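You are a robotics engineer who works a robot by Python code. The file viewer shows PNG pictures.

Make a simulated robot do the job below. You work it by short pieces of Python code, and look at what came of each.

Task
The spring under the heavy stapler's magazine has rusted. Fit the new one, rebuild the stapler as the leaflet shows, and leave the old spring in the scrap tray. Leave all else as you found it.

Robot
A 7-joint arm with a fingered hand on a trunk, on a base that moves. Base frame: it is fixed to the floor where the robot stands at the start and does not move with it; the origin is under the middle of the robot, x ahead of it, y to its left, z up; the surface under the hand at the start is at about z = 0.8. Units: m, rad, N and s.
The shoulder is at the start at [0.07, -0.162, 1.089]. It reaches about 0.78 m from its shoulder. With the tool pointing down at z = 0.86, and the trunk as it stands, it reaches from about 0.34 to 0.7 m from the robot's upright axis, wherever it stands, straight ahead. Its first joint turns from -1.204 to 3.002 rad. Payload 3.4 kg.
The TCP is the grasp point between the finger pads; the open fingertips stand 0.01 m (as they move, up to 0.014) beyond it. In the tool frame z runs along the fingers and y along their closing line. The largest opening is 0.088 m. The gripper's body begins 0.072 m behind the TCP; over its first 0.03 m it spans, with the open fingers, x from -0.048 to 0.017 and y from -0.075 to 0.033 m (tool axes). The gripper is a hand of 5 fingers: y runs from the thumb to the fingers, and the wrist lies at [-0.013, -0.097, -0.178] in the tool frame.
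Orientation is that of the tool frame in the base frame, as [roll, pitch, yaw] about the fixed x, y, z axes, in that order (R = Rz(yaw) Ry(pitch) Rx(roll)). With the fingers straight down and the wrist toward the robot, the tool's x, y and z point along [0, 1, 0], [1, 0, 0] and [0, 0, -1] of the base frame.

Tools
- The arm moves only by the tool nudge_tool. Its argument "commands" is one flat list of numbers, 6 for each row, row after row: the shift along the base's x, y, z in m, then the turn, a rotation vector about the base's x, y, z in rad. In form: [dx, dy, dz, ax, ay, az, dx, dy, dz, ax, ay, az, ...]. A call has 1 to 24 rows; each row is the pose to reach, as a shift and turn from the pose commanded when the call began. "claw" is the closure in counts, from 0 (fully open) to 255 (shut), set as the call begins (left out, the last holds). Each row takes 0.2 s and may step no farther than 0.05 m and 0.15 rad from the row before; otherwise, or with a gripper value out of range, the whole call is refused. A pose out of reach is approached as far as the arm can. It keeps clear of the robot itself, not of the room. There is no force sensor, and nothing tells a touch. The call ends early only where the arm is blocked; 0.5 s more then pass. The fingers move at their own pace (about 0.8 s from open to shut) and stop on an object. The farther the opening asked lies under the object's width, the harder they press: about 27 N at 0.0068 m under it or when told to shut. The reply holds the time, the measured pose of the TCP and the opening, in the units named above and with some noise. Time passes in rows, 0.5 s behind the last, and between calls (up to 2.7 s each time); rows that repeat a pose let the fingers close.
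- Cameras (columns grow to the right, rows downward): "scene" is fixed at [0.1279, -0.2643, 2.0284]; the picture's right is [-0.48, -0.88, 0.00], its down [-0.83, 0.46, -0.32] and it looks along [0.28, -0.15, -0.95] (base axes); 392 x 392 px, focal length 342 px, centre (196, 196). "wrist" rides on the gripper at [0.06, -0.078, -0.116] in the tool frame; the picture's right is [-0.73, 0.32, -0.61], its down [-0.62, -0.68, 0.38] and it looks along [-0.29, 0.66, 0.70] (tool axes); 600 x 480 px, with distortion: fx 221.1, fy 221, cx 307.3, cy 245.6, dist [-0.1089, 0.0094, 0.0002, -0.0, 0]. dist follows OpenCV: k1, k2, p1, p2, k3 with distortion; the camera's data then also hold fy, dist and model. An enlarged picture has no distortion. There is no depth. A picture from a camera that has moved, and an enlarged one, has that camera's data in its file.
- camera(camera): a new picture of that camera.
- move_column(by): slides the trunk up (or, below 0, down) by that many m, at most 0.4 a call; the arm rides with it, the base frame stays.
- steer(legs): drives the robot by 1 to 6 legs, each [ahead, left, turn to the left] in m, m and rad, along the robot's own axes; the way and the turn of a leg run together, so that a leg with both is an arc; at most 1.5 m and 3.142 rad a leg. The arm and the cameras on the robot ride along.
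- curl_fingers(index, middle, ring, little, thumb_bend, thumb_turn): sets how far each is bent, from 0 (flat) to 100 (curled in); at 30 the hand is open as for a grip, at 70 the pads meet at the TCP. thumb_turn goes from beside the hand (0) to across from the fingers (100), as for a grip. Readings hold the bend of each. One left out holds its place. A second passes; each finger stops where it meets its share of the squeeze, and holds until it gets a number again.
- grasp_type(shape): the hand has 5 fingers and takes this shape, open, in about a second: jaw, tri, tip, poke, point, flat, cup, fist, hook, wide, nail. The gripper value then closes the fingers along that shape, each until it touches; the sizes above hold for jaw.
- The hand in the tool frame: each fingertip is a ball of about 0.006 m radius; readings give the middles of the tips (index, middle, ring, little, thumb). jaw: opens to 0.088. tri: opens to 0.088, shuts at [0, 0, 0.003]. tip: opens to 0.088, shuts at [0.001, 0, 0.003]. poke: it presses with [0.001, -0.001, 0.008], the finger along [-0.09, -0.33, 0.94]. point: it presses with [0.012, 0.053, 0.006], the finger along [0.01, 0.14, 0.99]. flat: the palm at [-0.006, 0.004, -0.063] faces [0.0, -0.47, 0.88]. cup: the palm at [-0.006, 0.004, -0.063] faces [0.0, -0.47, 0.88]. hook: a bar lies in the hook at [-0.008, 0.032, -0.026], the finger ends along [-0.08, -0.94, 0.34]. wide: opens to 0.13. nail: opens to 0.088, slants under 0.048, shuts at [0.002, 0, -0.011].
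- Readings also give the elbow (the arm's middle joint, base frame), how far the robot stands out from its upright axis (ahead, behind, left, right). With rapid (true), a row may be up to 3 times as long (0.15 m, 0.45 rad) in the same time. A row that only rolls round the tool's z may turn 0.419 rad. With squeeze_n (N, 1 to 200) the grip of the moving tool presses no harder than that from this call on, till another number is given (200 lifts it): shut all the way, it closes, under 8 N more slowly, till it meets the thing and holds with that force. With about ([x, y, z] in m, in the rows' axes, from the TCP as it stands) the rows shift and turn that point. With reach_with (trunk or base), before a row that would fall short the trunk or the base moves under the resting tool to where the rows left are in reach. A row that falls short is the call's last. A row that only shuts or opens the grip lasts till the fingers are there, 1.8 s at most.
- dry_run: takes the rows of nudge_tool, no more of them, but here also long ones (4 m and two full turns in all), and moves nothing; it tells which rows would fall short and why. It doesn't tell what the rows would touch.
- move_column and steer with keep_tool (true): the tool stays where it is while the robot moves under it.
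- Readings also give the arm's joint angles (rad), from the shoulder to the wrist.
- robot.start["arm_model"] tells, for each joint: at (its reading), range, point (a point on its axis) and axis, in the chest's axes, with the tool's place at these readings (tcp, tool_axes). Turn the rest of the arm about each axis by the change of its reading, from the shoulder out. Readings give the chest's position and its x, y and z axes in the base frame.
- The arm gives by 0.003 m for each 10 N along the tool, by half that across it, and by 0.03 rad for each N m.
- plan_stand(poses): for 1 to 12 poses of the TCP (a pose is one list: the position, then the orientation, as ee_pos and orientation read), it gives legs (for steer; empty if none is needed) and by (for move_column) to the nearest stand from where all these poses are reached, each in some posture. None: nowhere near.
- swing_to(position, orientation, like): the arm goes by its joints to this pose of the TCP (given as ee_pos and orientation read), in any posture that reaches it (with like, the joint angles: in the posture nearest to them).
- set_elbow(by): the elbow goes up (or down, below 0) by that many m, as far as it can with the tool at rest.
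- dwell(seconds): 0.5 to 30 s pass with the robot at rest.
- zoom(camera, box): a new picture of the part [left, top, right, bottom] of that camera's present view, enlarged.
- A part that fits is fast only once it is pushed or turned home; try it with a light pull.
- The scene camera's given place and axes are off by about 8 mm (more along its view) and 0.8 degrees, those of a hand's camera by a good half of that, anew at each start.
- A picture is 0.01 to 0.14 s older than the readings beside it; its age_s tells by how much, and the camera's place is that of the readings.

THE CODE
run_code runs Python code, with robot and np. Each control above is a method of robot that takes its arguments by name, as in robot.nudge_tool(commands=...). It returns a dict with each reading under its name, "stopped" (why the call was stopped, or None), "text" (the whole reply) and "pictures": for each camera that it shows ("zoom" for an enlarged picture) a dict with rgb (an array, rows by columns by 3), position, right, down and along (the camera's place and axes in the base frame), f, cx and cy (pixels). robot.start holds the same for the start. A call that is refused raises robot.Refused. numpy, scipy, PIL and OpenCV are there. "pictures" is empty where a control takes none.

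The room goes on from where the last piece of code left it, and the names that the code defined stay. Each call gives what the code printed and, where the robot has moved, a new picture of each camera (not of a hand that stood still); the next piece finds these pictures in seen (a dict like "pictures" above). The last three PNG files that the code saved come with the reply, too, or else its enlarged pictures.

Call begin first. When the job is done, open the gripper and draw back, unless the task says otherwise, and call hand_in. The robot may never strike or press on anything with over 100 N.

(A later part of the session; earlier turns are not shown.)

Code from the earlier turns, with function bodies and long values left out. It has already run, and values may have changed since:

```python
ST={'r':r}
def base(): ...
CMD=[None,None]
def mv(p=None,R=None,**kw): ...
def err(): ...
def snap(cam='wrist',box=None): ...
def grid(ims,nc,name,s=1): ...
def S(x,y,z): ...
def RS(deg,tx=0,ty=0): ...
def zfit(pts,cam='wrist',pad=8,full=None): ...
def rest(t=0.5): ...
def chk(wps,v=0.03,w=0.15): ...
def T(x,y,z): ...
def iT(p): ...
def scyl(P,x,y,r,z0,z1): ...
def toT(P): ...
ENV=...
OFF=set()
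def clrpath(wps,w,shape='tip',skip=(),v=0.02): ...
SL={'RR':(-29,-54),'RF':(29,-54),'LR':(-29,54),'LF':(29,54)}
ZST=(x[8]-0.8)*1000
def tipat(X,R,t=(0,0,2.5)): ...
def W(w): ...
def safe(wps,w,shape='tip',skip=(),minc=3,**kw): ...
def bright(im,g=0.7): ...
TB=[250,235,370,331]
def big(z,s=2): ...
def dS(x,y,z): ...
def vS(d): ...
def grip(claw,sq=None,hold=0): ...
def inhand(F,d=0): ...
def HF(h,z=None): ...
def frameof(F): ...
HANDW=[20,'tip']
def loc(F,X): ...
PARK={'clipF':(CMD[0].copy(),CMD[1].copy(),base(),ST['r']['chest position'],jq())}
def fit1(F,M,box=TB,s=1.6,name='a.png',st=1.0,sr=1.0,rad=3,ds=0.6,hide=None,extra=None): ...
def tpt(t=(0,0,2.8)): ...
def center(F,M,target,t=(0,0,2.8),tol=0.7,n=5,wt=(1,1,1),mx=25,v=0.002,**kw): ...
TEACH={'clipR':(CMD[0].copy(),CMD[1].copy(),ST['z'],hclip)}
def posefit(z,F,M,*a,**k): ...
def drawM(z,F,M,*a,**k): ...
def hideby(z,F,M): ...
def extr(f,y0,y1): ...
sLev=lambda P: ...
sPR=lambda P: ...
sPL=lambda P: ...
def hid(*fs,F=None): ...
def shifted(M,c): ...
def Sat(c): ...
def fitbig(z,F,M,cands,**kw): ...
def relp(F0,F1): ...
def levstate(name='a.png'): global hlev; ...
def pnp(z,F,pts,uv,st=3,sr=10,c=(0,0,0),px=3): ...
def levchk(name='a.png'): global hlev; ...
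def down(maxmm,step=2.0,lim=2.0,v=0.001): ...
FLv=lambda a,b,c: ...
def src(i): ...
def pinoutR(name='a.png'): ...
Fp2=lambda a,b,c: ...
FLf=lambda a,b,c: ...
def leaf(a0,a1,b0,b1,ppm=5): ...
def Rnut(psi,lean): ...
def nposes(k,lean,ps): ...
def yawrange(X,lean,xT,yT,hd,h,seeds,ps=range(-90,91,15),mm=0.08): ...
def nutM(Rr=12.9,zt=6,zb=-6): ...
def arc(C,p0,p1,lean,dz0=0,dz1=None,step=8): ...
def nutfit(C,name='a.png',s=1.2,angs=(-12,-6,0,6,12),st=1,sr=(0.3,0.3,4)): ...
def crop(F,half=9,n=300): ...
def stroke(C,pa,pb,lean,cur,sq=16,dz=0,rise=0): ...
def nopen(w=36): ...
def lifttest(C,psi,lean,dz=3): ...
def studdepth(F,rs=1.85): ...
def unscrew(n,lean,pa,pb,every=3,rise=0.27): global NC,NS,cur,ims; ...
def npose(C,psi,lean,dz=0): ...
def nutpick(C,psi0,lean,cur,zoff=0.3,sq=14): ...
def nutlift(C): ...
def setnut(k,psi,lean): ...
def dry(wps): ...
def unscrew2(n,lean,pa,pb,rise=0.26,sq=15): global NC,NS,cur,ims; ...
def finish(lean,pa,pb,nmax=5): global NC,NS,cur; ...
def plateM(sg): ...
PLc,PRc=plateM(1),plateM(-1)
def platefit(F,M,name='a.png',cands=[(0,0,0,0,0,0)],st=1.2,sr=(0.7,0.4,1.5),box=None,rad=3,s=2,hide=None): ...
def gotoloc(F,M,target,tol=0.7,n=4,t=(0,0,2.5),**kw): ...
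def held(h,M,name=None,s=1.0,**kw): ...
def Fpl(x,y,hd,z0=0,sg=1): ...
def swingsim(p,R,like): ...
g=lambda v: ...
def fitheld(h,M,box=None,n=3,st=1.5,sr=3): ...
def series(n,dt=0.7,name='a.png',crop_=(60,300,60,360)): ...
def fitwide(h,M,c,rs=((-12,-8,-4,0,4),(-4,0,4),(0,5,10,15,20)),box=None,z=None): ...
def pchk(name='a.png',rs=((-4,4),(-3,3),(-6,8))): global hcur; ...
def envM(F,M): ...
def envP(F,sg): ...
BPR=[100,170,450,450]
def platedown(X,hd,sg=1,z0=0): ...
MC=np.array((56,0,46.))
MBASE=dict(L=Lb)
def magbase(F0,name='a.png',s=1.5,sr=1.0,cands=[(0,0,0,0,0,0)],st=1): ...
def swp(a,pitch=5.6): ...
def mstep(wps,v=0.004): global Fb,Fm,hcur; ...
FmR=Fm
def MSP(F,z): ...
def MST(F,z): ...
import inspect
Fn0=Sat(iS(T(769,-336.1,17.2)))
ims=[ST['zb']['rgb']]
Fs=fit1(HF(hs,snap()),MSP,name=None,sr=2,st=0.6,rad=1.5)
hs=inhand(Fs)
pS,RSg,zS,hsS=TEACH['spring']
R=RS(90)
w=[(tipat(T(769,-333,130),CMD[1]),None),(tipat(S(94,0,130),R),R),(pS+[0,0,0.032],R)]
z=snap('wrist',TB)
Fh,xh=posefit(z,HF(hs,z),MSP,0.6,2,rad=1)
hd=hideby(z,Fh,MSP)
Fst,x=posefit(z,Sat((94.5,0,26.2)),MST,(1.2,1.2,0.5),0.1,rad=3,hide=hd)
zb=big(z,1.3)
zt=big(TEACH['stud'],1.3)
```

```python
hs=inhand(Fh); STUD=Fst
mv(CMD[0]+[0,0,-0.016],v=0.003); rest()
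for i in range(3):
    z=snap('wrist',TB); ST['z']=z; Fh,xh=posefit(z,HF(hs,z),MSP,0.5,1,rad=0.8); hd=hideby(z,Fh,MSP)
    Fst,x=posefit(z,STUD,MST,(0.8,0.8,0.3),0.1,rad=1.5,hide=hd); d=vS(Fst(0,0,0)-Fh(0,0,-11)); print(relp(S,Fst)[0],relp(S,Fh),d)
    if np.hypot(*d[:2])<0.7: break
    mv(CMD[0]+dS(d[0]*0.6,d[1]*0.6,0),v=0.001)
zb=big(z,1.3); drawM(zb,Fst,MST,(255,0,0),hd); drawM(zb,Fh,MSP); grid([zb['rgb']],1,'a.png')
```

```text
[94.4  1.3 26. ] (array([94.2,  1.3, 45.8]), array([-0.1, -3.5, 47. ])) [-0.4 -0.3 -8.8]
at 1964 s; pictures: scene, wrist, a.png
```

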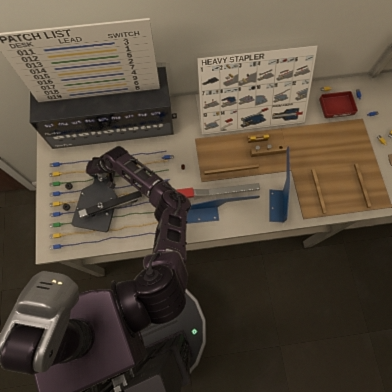

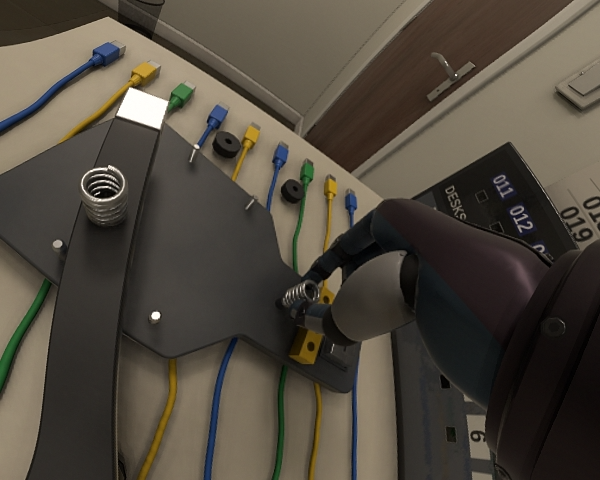

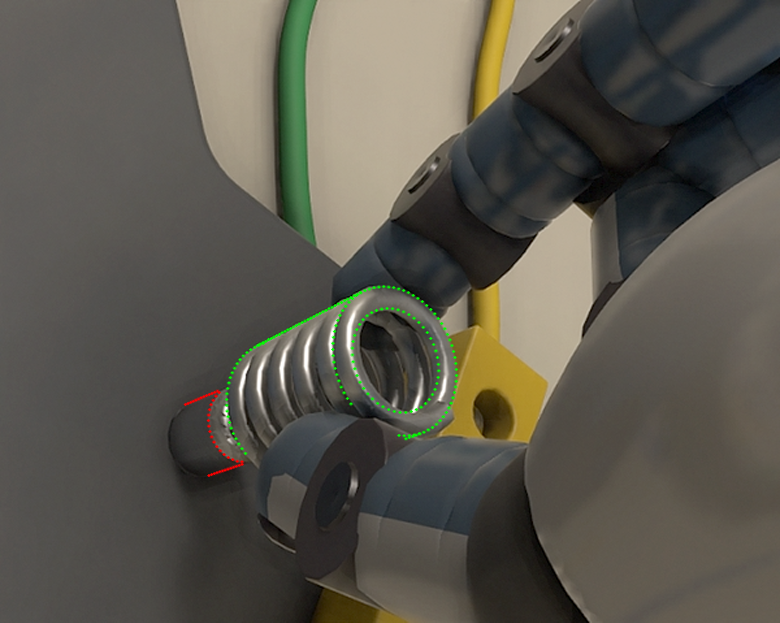

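```python
hs=inhand(Fh); mv(CMD[0]+[0,0,-0.005],v=0.002); g=down(16,step=2,lim=1.5)
Fs=fit1(HF(hs,snap()),MSP,name='a.png',sr=2,st=0.6,rad=1.5,s=1.3); print(relp(S,Fs),ST['fit'],vS(CMD[0]-pS))
```

```text
down 2 lag -0.4 (start -0.5 ) z 46.1
   down 4 lag 0.2 (start -0.5 ) z 44.7
   down 6 lag 0.6 (start -0.5 ) z 43.1
   down 8 lag -0.8 (start -0.5 ) z 39.7
   down 10 lag -0.9 (start -0.5 ) z 37.7
   down 12 lag -1.1 (start -0.5 ) z 35.4
   down 14 lag 1.4 (start -0.5 ) z 35.9
(array([95.8,  1.3, 26.4]), array([ 2., -5., 47.])) [ 0.7  0.7 -0.4  1.1 -2.  -0.1] [ 0.  0. -3.]
at 1970 s; pictures: scene, wrist, a.png
```

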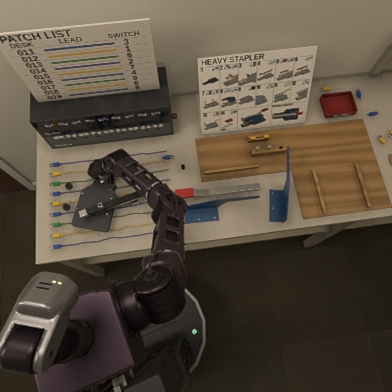

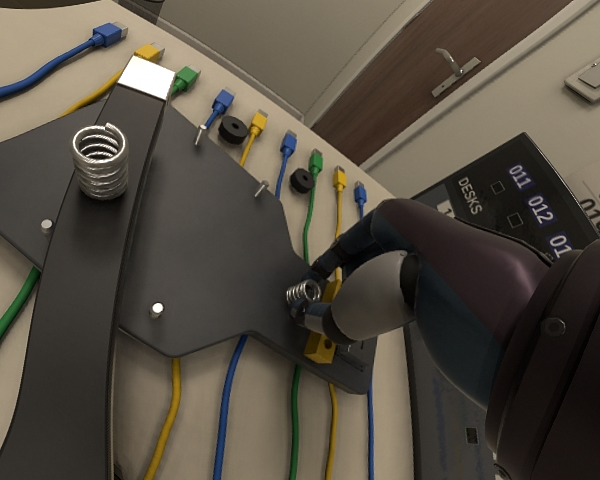

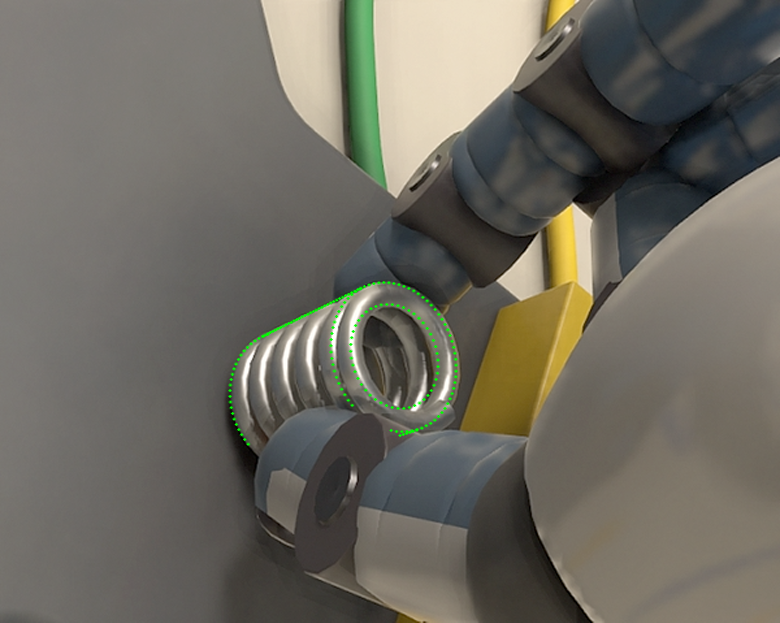

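```python
mv(CMD[0]+[0,0,0.0008],v=0.001); mv(claw=W(28),hold=1); HANDW[0]=28; mv(CMD[0]+[0,0,0.022],v=0.004); rest()
Fs=fit1(Sat((94.5,0.5,27.6)),MSP,name='a.png',sr=1,st=0.8,rad=1.5,s=1.6); print(relp(S,Fs),ST['fit'])
print(TEACH['magRest'], TEACH['mag2'][4:])
```

```text
(array([95. ,  0.2, 28.7]), array([ 0.8, -1.4,  0. ])) [ 0.5 -0.3  1.1  0.8 -1.4  0. ]
(array([ 0.5854, -0.2588,  0.8397]), array([[ 0.1014,  0.9948,  0.009 ],
       [ 0.9909, -0.1018,  0.0884],
       [ 0.0889, -0.    , -0.996 ]])) (array([ 0.1489, -0.0589, -0.115 ]), [0.1465, -0.0622, 1.2778], array([ 0.791,  0.408, -0.913,  1.04 ,  1.244, -0.899, -0.716]), (array([56.5, -1.1, 45.9]), array([-0.5,  0.3, -0.3])))
at 1975 s; pictures: scene, wrist, a.png
```

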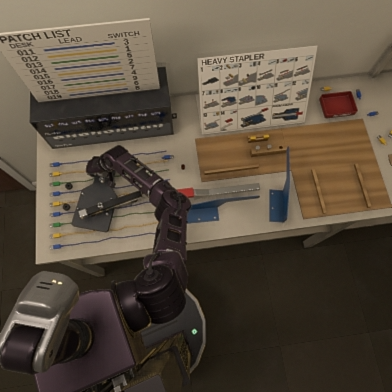

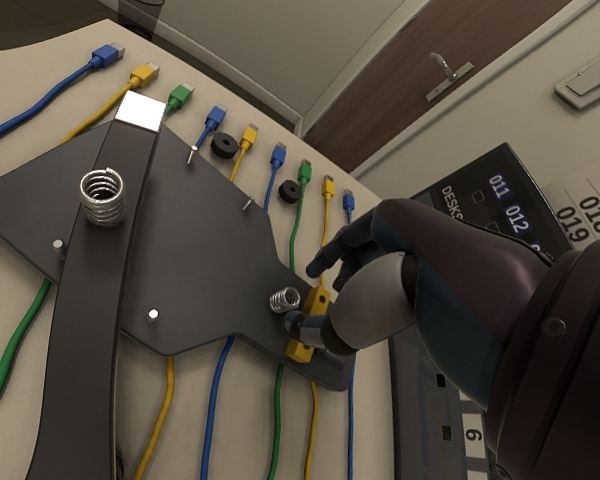

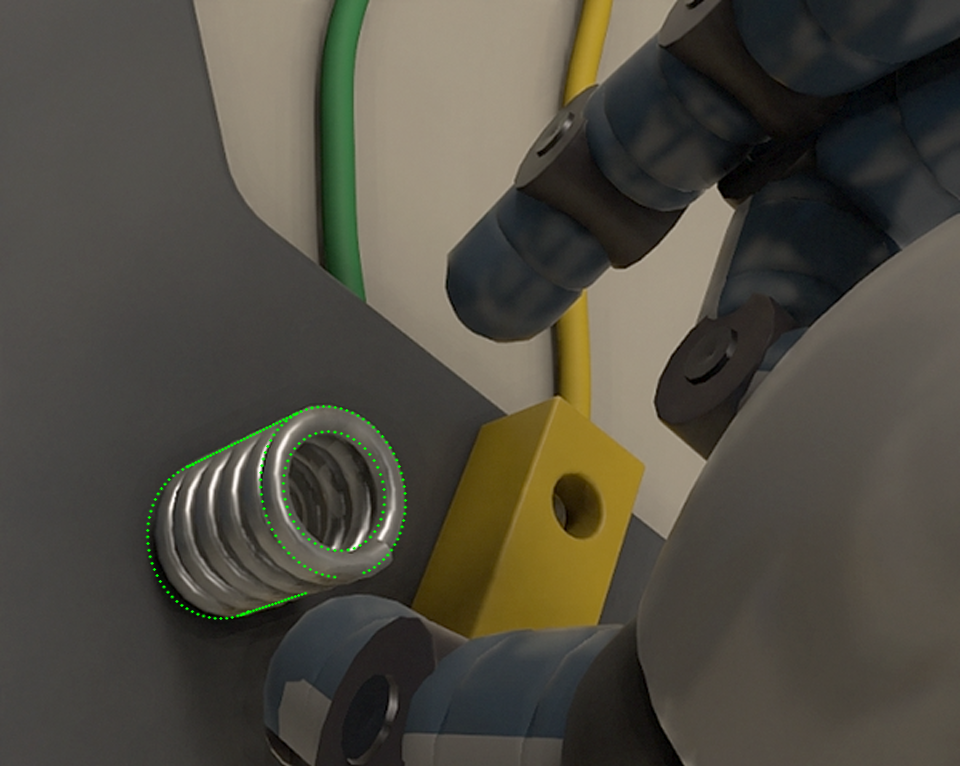

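```python
pr,Rr=TEACH['magRest']; ENV['newsp']=lambda P:scyl(toT(P),*iT(S(94.7,0.3,0))[:2],8,16,40)
w=[(tipat(S(94,0,135),CMD[1]),None),(pr+[0,0,0.09],Rr),(pr+[0,0,0.03],Rr)]
print(chk(w),clrpath(w,34)); safe(w,34,claw=W(33),v=0.025); HANDW[0]=33; rest()
Fm,Fb=magbase(FmR,None,cands=[(0,0,0,0,0,c) for c in (-1,0,1)])
for tgt in [(44,0,8),(44,0,0.3),(44,0,0.3)]:
    e=np.array(tgt)-loc(Fm,tpt()); mv(CMD[0]+(e*np.where(np.abs(e)>2,1,0.6))@frameof(Fm)[1],v=0.003); Fm,Fb=magbase(FmR,'a.png',cands=[(0,0,0,0,0,c) for c in (-1,0,1)])
print(vS(CMD[0]-pr))
```

```text
(0.233, 1.002, array([ 0.62,  0.86, -1.2 ,  1.93,  0.31, -1.03,  1.22])) (12.2, 'thumb', 'magsw')
  mag in base [ 13.5 -79.9  38.2] [  3.3   5.  -56.9] tip at [41.   2.7 30. ] err [ 0.7 -0.8 -0.2] 0.0326
  mag in base [ 13.8 -79.7  38. ] [  3.6   4.8 -56.9] tip at [43.7 -0.5  7.8] err [0.7 0.9 0.9] 0.0326
  mag in base [ 12.5 -79.8  38.7] [  3.5   4.2 -57.2] tip at [44.4 -0.8  0.2] err [ 0.8 -0.7  0.1] 0.0326
  mag in base [ 13.8 -79.6  38.4] [  3.6   4.5 -56.9] tip at [43.5  0.3 -0.4] err [-0.4  1.4 -0.2] 0.0326
[-1.5 -1.3  0.4]
at 1983 s; pictures: scene, wrist, a.png
```

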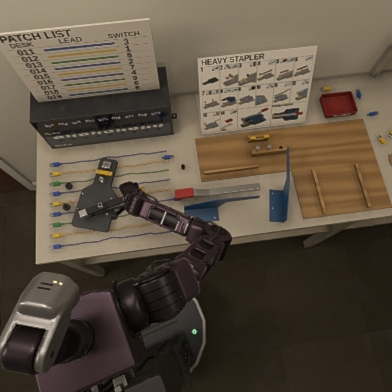

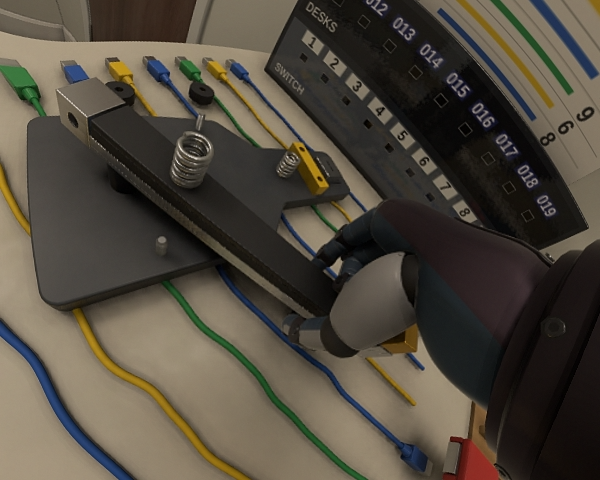

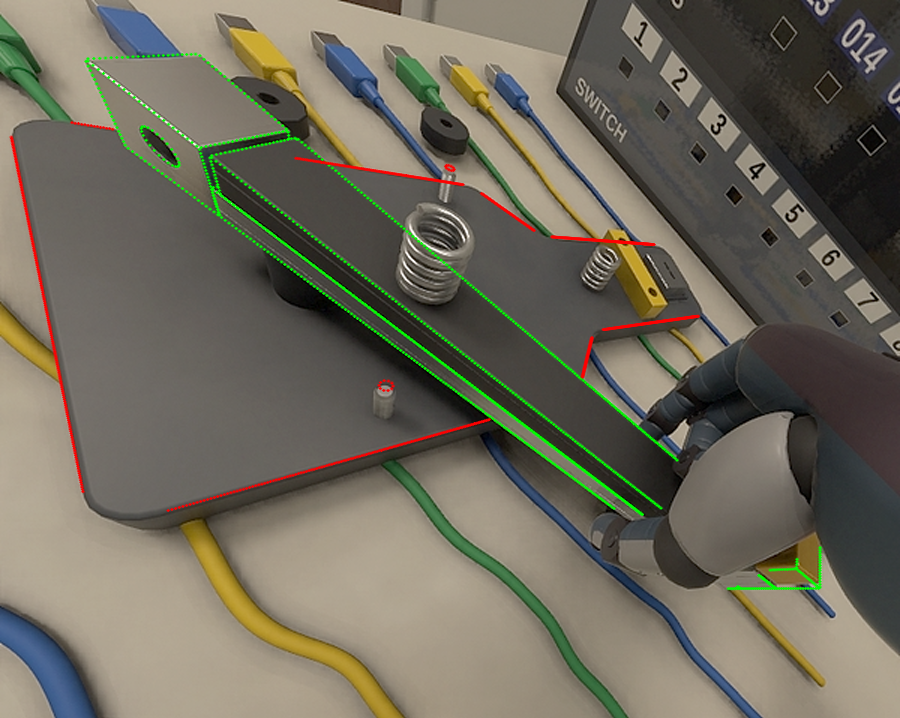

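```python
grip(255,sq=12,hold=3); HANDW[0]=18; Fm,Fb=magbase(Fm,None); hcur=inhand(Fm); ims=[]
mstep([swp(-56.8,-3),swp(-56.8,-0.5)],v=0.002); mstep([swp(-56.6,2)],v=0.002)
mstep([swp(a,2) for a in (-53,-49,-45,-41)]); mstep([swp(a,2.5) for a in (-37,-33,-29,-25)]+[swp(-21,3)])
grid(ims,2,'a.png')
```

```text
grip 0.0179 [63.0, 98.0, 99.0, 100.0, 61.0, 100.0] [[0.0006, 0.0144, 0.003], [-0.0068, -0.0029, -0.0461], [0.0004, -0.0164, 0.0024]]
  mag in base [ 13.6 -80.   38.1] [  3.6   4.6 -56.9] tip at [43.5  0.6 -0.4] err [-0.3  1.2 -0.3] 0.0179
  mag in base [ 13.8 -80.1  44.4] [  1.3   1.2 -56.7] tip at [43.5  0.6 -0.1] err [ 0.5  0.2 -1.3] 0.0176
     peg at [-36.9  -2.9  41.5] [  34.3 -111.3   38. ] [ 0.3   0.66 -0.78  1.87  0.19 -1.16  0.89]
  mag in base [ 13.5 -79.5  49.5] [  0.   -1.5 -57. ] tip at [44.2  0.6  0.2] err [ 1.  -0.7 -0. ] 0.0175
     peg at [-36.6  -2.2  42.1] [  34.  -111.    44.9] [ 0.32  0.65 -0.79  1.9   0.18 -1.22  0.88]
  mag in base [ 33.3 -62.8  49.7] [ -0.2  -1.4 -41. ] tip at [43.8  0.3  0.2] err [1.6 1.6 1. ] 0.0173
     peg at [-36.3  -2.4  42.2] [ 61.7 -87.5  45.2] [ 0.46  0.67 -0.86  1.73  0.41 -1.01  0.57]
  mag in base [ 49.4 -35.7  51.4] [ -0.   -2.4 -21.7] tip at [44.5  0.3  0.1] err [ 0.9 -1.1 -3.8] 0.0173
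     peg at [-36.   -1.6  42.3] [ 84.5 -49.7  47.5] [ 0.66  0.62 -0.98  1.48  0.78 -0.83  0.07]
at 1994 s; pictures: scene, wrist, a.png
```

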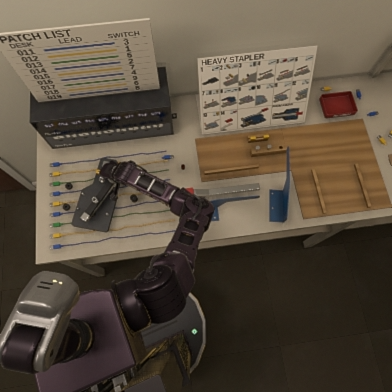

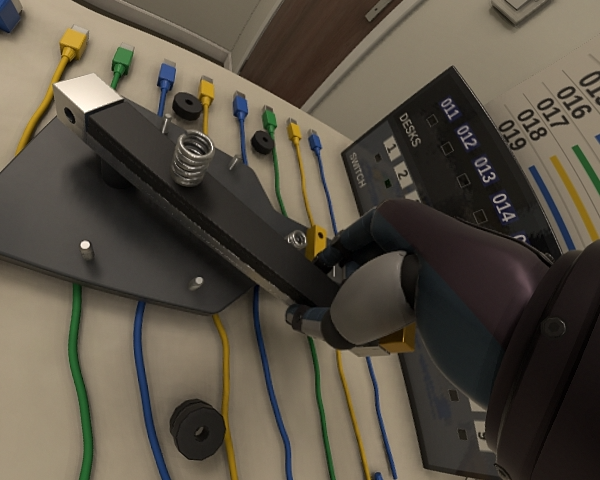

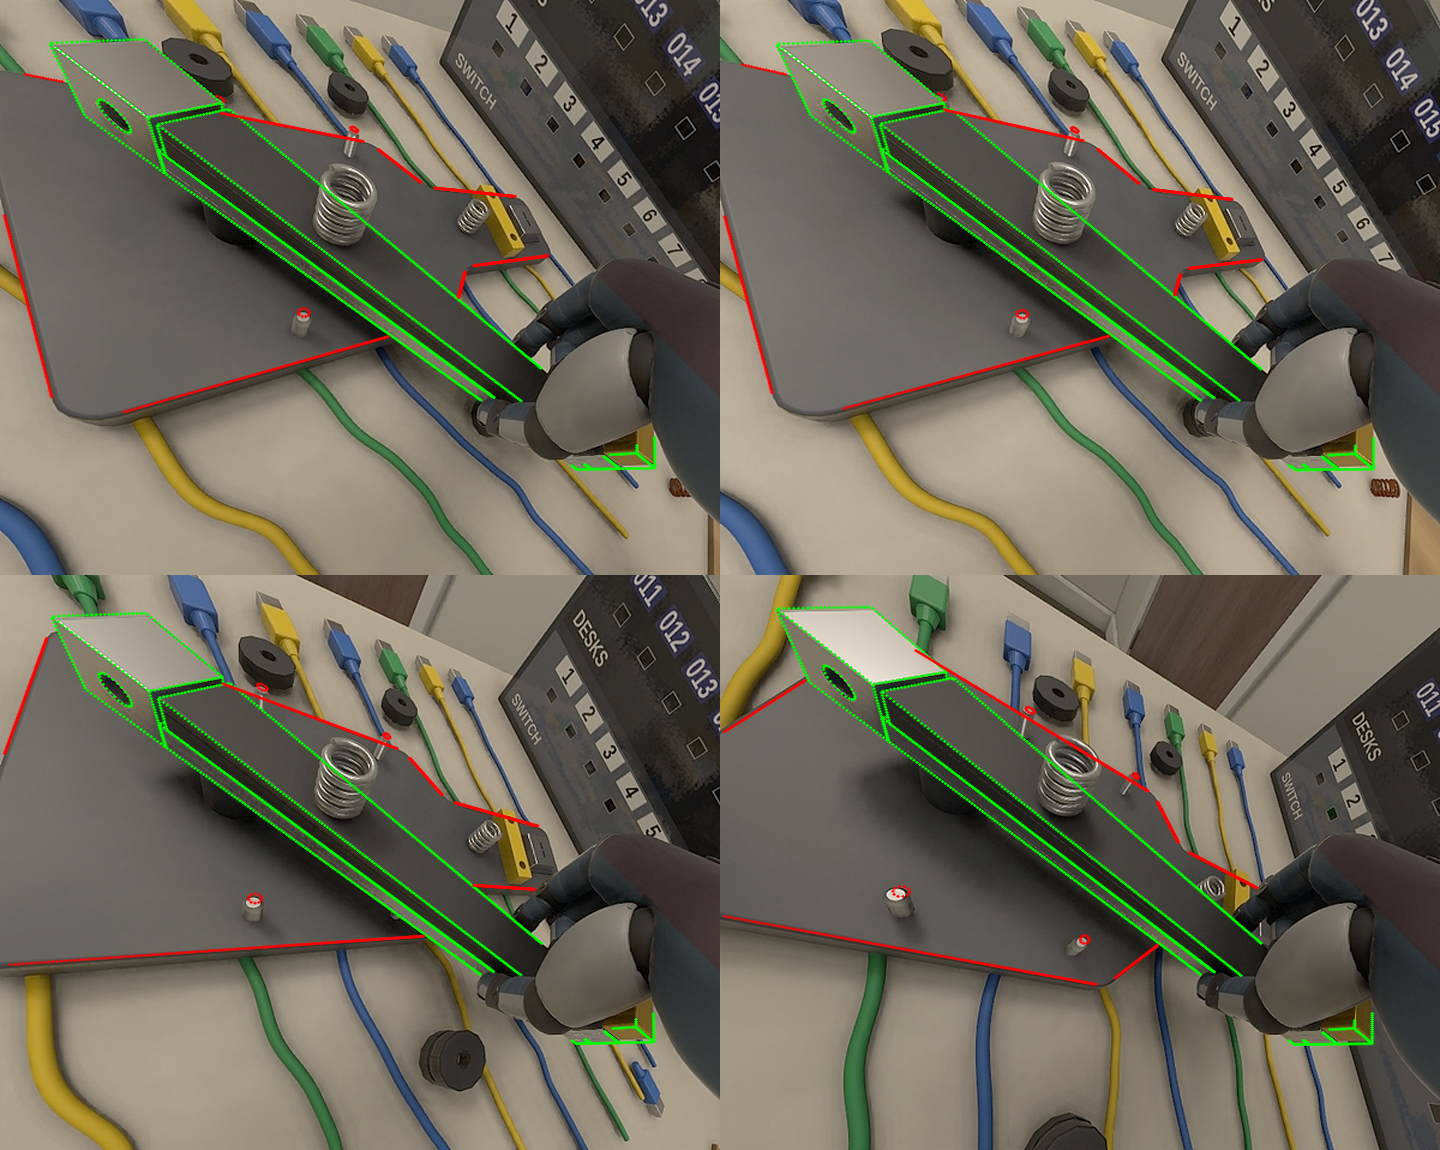

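```python
print(TEACH['magUp'][3]); ims=[]
mstep([swp(-17,4),swp(-13,5),swp(-10,5.8)],v=0.003); ims[-1]=bright(snap('wrist',[215,240,345,344])['rgb'])
mstep([swp(-6,5.8)],v=0.002); ims[-1]=bright(snap('wrist',[215,240,345,344])['rgb'])
grid(ims,2,'a.png')
```

```text
(array([56.2, -1.8, 55.7]), array([-0.4, -4.6, -0.6]))
  mag in base [ 53.8 -18.1  56.6] [ -0.8  -5.1 -10.6] tip at [44.5  0.2  0.3] err [-0.2  0.4 -0.2] 0.0173
     peg at [-36.1  -1.3  43. ] [ 90.9 -25.1  54.5] [ 0.76  0.57 -1.04  1.37  0.95 -0.81 -0.21]
  mag in base [ 55.  -11.5  56.5] [-0.5 -5.3 -6.4] tip at [44.4  0.2  0.3] err [ 0.5  0.7 -1.1] 0.0173
     peg at [-35.8  -1.3  42.6] [ 92.6 -15.7  54.7] [ 0.79  0.54 -1.06  1.3   1.04 -0.8  -0.34]
at 1998 s; pictures: scene, wrist, a.png
```

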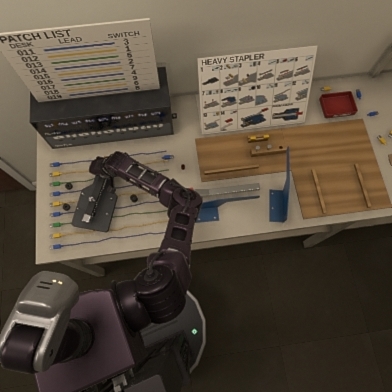

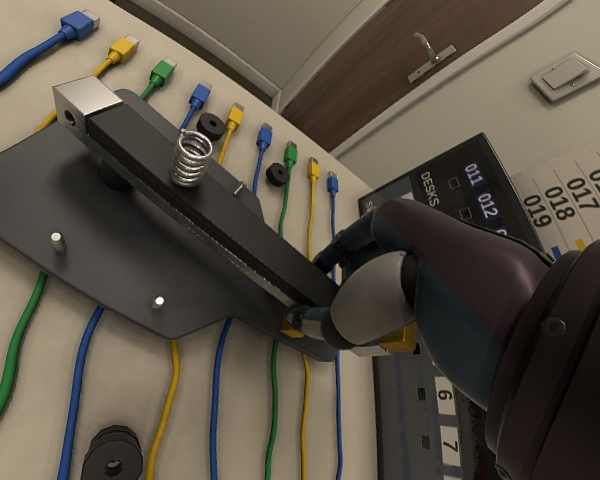

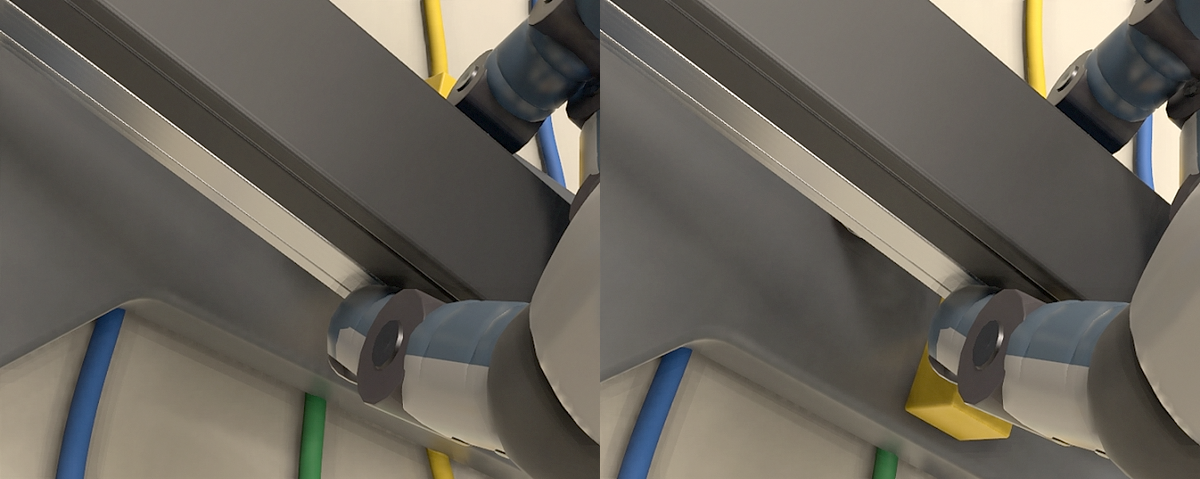

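```python
ims=[]
mstep([swp(-3,5.8)],v=0.002); ims[-1]=bright(snap('wrist',[215,240,345,344])['rgb'])
mstep([swp(0.2,5.8)],v=0.002); ims[-1]=bright(snap('wrist',[215,240,345,344])['rgb'])
mstep([swp(0.3,4.5)],v=0.001); ims[-1]=bright(snap('wrist',[215,240,345,344])['rgb'])
grid(ims,2,'a.png')
```

```text
mag in base [54.7 -6.  55.3] [-0.1 -5.3 -3.7] tip at [44.5  0.2  0.3] err [ 2.3  0.1 -0.8] 0.0173
     peg at [-36.6  -0.1  41.5] [92.4 -8.4 53.4] [ 0.81  0.52 -1.06  1.26  1.1  -0.8  -0.44]
  mag in base [55.6 -2.3 57.2] [ 0.1 -5.4 -0.6] tip at [44.1  0.2  0.4] err [ 1.9 -0.2 -1.5] 0.0173
     peg at [-35.7  -1.3  43.1] [93.5 -2.7 55.3] [ 0.83  0.49 -1.06  1.2   1.18 -0.81 -0.55]
  mag in base [56.8 -2.8 55.2] [-0.2 -4.  -0.7] tip at [44.2  0.1  0.5] err [ 1.5 -0.7  0.5] 0.0173
     peg at [-34.9  -1.8  43.4] [94.5 -3.3 52.4] [ 0.83  0.48 -1.06  1.17  1.21 -0.82 -0.58]
at 2001 s; pictures: scene, wrist, a.png
```

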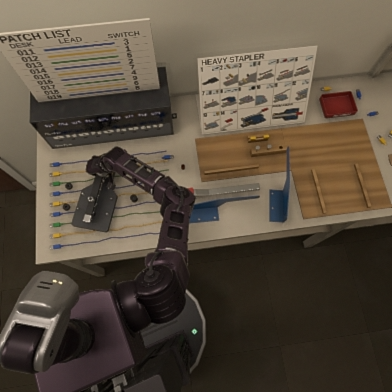

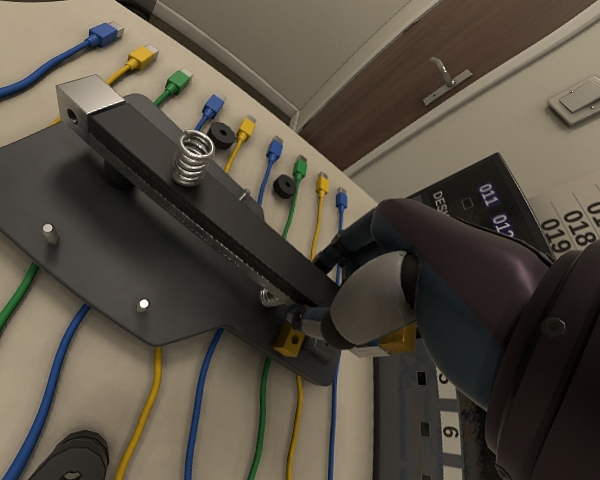

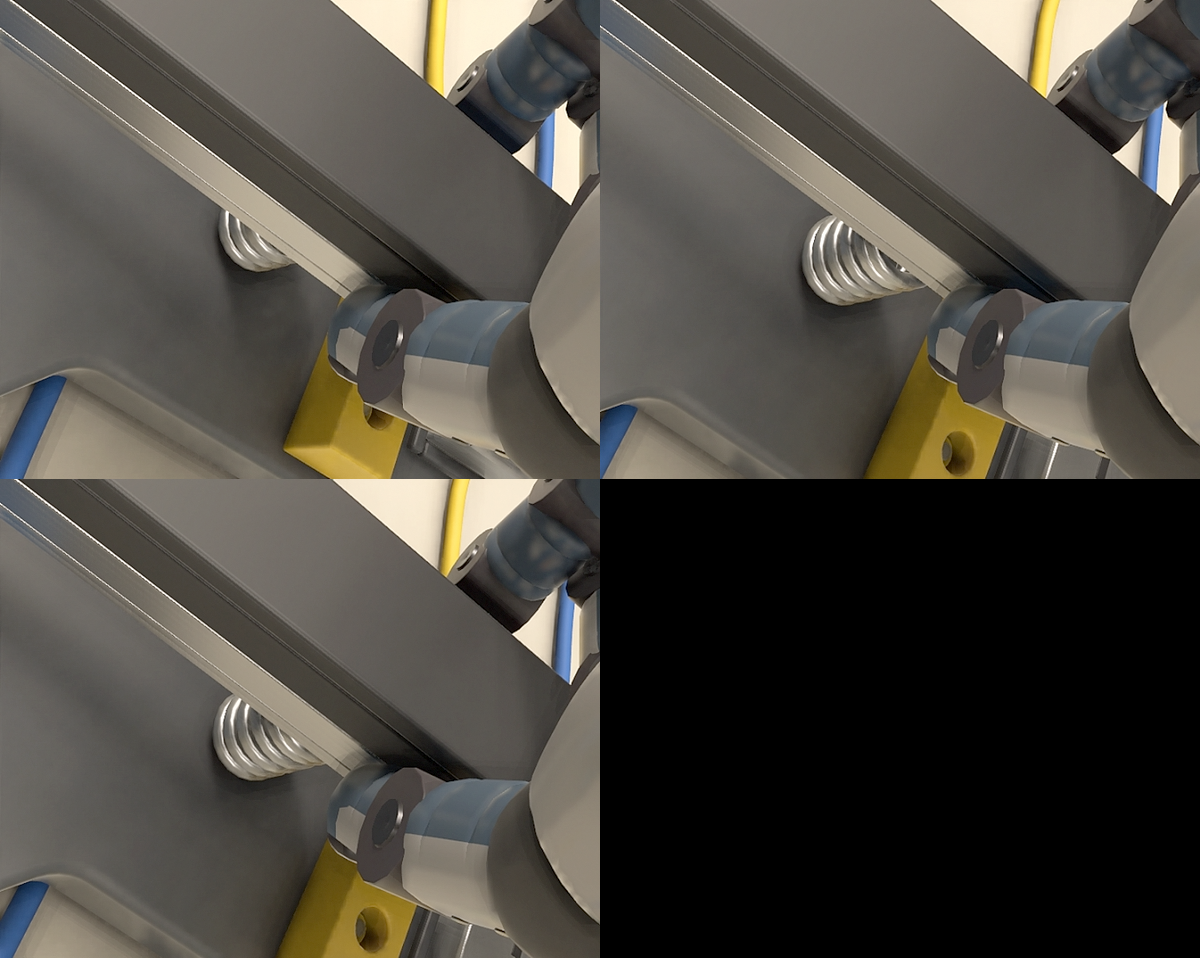

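```python
ims=[]
for pt in (4.5,3.3,2.1,1.0,0.1):
    mstep([swp(0.8,pt)],v=0.001); ims[-1]=bright(snap('wrist',[215,240,345,344])['rgb'])
    if vS(err()[0])[2]>3: break
zt=TEACH['mag2'][2]
grid(ims,3,'a.png',0.8); grid([ST['z']['rgb'],zt['rgb']],2,'b.png',1.3)
```

```text
mag in base [56.  -2.2 55.5] [-0.2 -4.4 -0.4] tip at [44.1  0.2  0.4] err [ 0.3 -1.9 -0.6] 0.0173
     peg at [-35.6  -1.6  43. ] [93.8 -2.5 53. ] [ 0.83  0.48 -1.06  1.16  1.22 -0.82 -0.6 ]
  mag in base [56.7 -0.3 52.5] [-0.7 -3.1 -0. ] tip at [44.6  0.1  0.5] err [ 0.7 -0.4  0.2] 0.0173
     peg at [-35.1  -0.4  42.1] [94.5 -0.4 49.1] [ 0.84  0.46 -1.05  1.12  1.25 -0.83 -0.63]
  mag in base [56.2 -1.6 50. ] [ 0.1 -1.9 -0.1] tip at [44.9  0.2  0.4] err [ 1.5  0.7 -1.3] 0.0173
     peg at [-35.9  -1.5  41.4] [93.9 -1.7 45.8] [ 0.83  0.45 -1.04  1.09  1.28 -0.83 -0.67]
  mag in base [57.  -0.7 48.2] [-0.5 -0.6  0. ] tip at [44.3  0.2  0.4] err [ 1.1 -0.8  0.3] 0.0173
     peg at [-35.2  -0.8  41.8] [94.6 -0.7 43.2] [ 0.84  0.44 -1.03  1.06  1.31 -0.84 -0.69]
  mag in base [56.7 -0.3 46.1] [-0.6  0.3  0.2] tip at [44.7  0.1  0.5] err [ 0.   0.5 -0.2] 0.0173
     peg at [-35.6  -0.7  41.2] [94.2 -0.2 40.6] [ 0.84  0.43 -1.02  1.02  1.34 -0.85 -0.72]
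at 2006 s; pictures: scene, wrist, a.png, b.png
```

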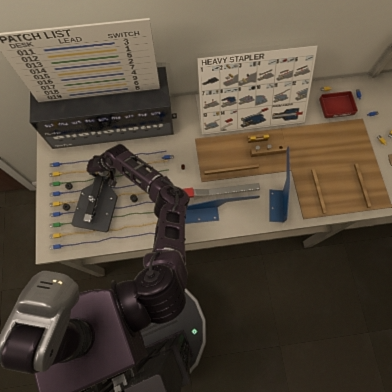

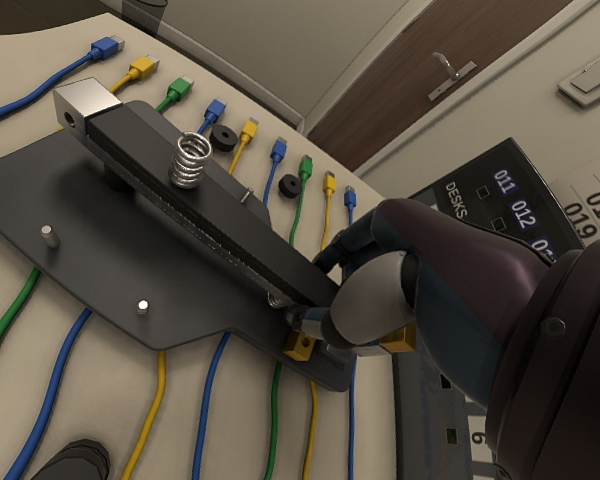

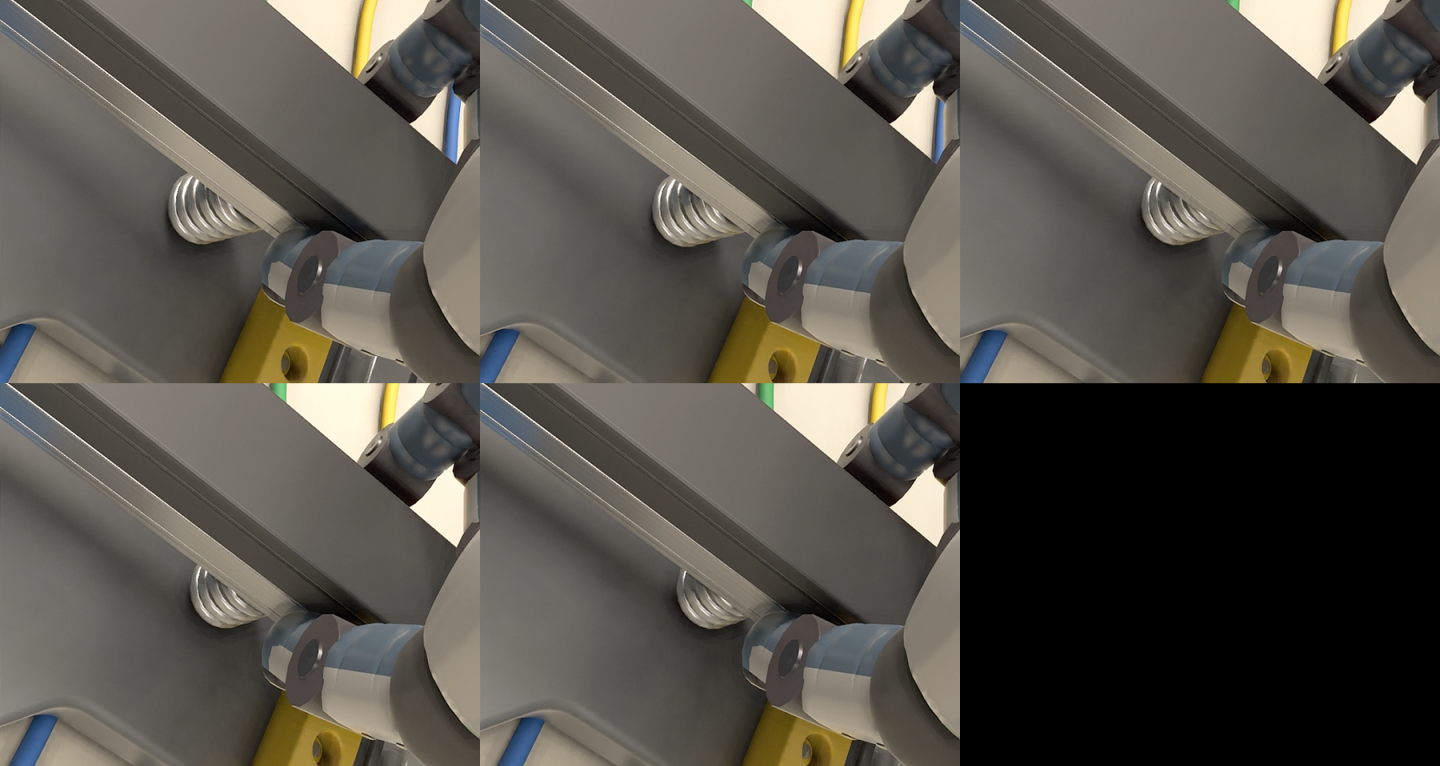

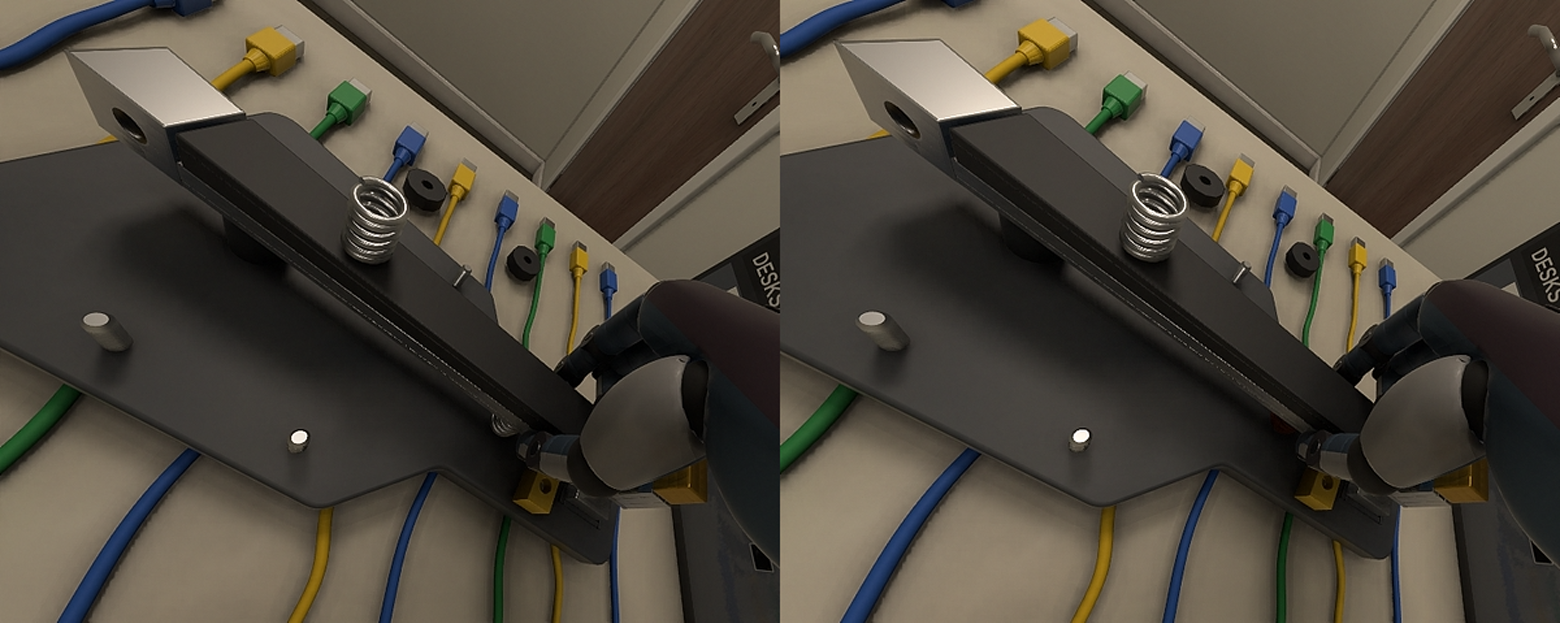

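```python
ims=[]
mstep([swp(0.6,-0.6)],v=0.001)
mv(claw=W(33),hold=2); HANDW[0]=33; Fm,Fb=magbase(hcur,None,sr=1.5)
mv(CMD[0]+[0,0,0.06],v=0.006); rest(); OFF.discard('mag'); OFF.add('magsw'); Fm,Fb=magbase(Sat(MC),'b.png',sr=1,cands=[(0,0,0,0,0,c) for c in (-1,0,1)])
R=RS(90,45); w=[(S(100,-60,130),RS(90,25)),(S(100,-70,105),R)]; print(chk(w),clrpath(w,33)); safe(w,33); rest()
z=zfit([S(x,0,zz) for x in (-80,170) for zz in (16,70)]); z2=zfit([S(x,0,zz) for x in (75,115) for zz in (16,50)]); grid([bright(z['rgb']),bright(z2['rgb'])],2,'a.png',1.3)
```

```text
mag in base [57.4 -0.4 46. ] [-0.6  0.6  0.4] tip at [44.2  0.3 -0. ] err [0.1 0.9 0.1] 0.0173
     peg at [-35.   -1.   41.6] [94.8 -0.2 40.2] [ 0.84  0.42 -1.02  1.    1.35 -0.86 -0.74]
  mag in base [56.6 -1.6 47. ] [-0.1  0.   0.3] tip at [44.5  0.1 -0.8] err [ 0.6  0.1 -0.8] 0.0346
  mag in base [56.8 -2.4 48. ] [-0.1 -0.1  0.1] tip at [43.9 -0.4 58.7] err [ 1.3 -0.6 -1. ] 0.0346
(0.442, 0.955, array([ 0.33,  0.49, -0.25,  1.15,  2.05, -0.97, -1.66])) (45.2, 'index', 'mag')
at 2013 s; pictures: scene, wrist, b.png, a.png
```

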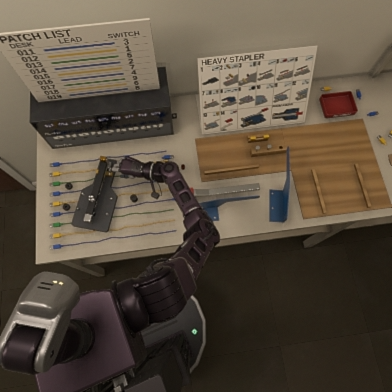

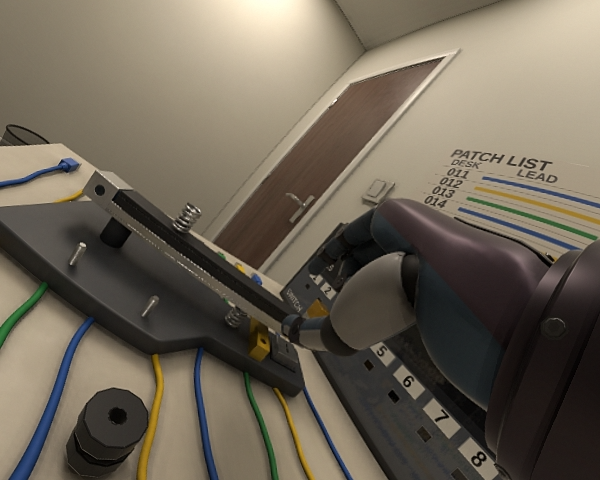

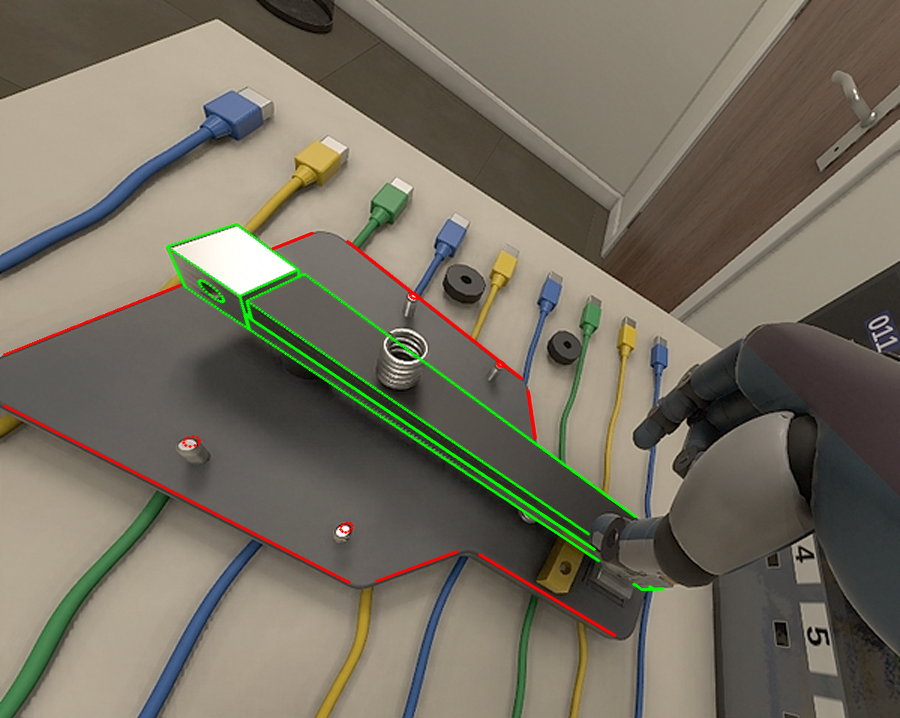

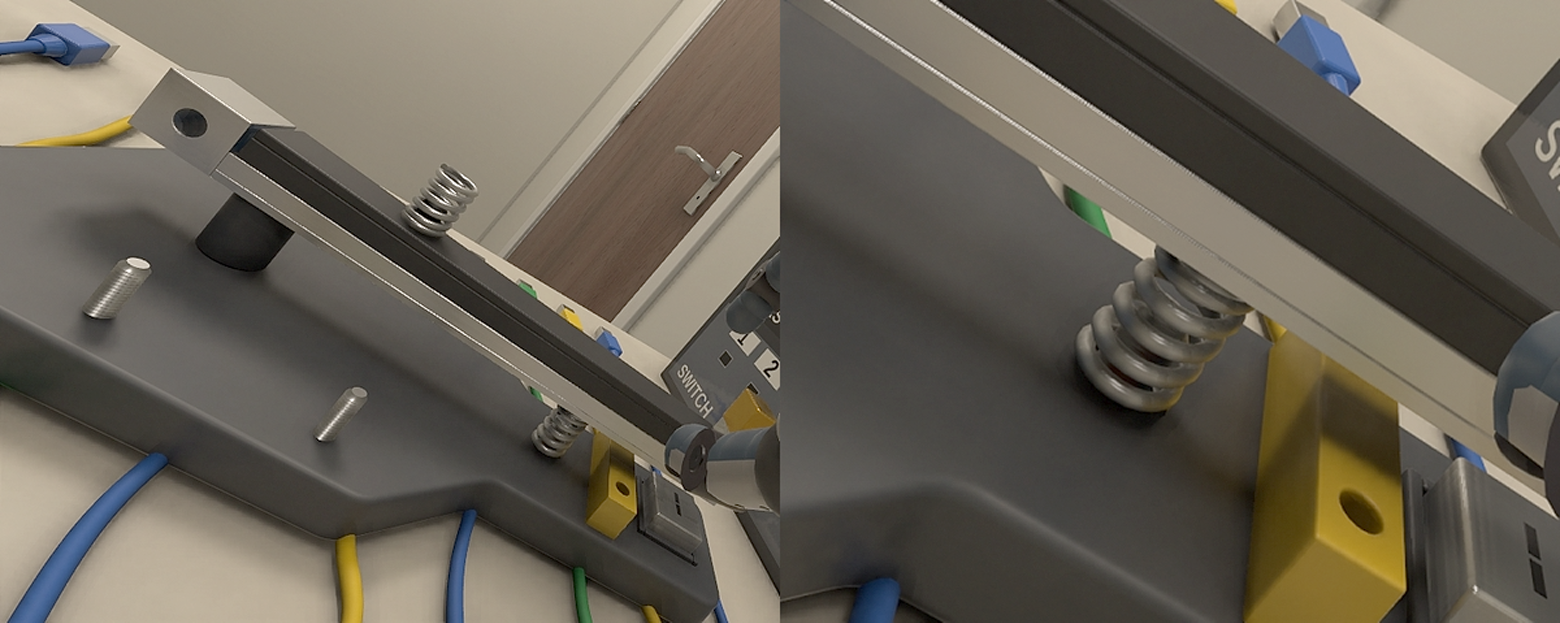

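```python
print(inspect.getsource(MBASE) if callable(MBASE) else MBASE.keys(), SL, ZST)
pp,Rpp=PARK['plateRhand'][:2]; print(iT(pp),PARK['plateRhand'][2:],base())
w=[(S(100,-75,150),RS(90,20)),(T(620,-150,190),RS(70)),(pp+[0,0,0.06],Rpp),(pp,Rpp)]; print(chk(w),clrpath(w,15)); safe(w,15,claw=W(15),v=0.03); HANDW[0]=15; rest()
BPL=BPR; Fh=platefit(PARK['plateR'],PRc,None,box=BPR,st=1.5,cands=[(0,0,0,0,0,a) for a in (-2,0,2)],s=1.3); print(relp(T,Fh),loc(Fh,tpt()))
grid([ST['zb']['rgb'],big(TEACH['plateRtip'][1],1.3)['rgb']],2,'a.png')
```

```text
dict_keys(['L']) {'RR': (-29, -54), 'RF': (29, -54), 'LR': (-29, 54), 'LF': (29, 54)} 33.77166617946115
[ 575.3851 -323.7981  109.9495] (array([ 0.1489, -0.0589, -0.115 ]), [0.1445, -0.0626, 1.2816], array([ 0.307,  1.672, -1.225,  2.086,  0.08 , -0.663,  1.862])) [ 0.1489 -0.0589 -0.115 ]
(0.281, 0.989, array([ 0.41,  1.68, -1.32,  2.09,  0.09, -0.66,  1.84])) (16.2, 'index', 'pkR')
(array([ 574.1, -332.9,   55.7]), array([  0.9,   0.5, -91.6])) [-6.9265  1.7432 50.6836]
at 2019 s; pictures: scene, wrist, a.png
```

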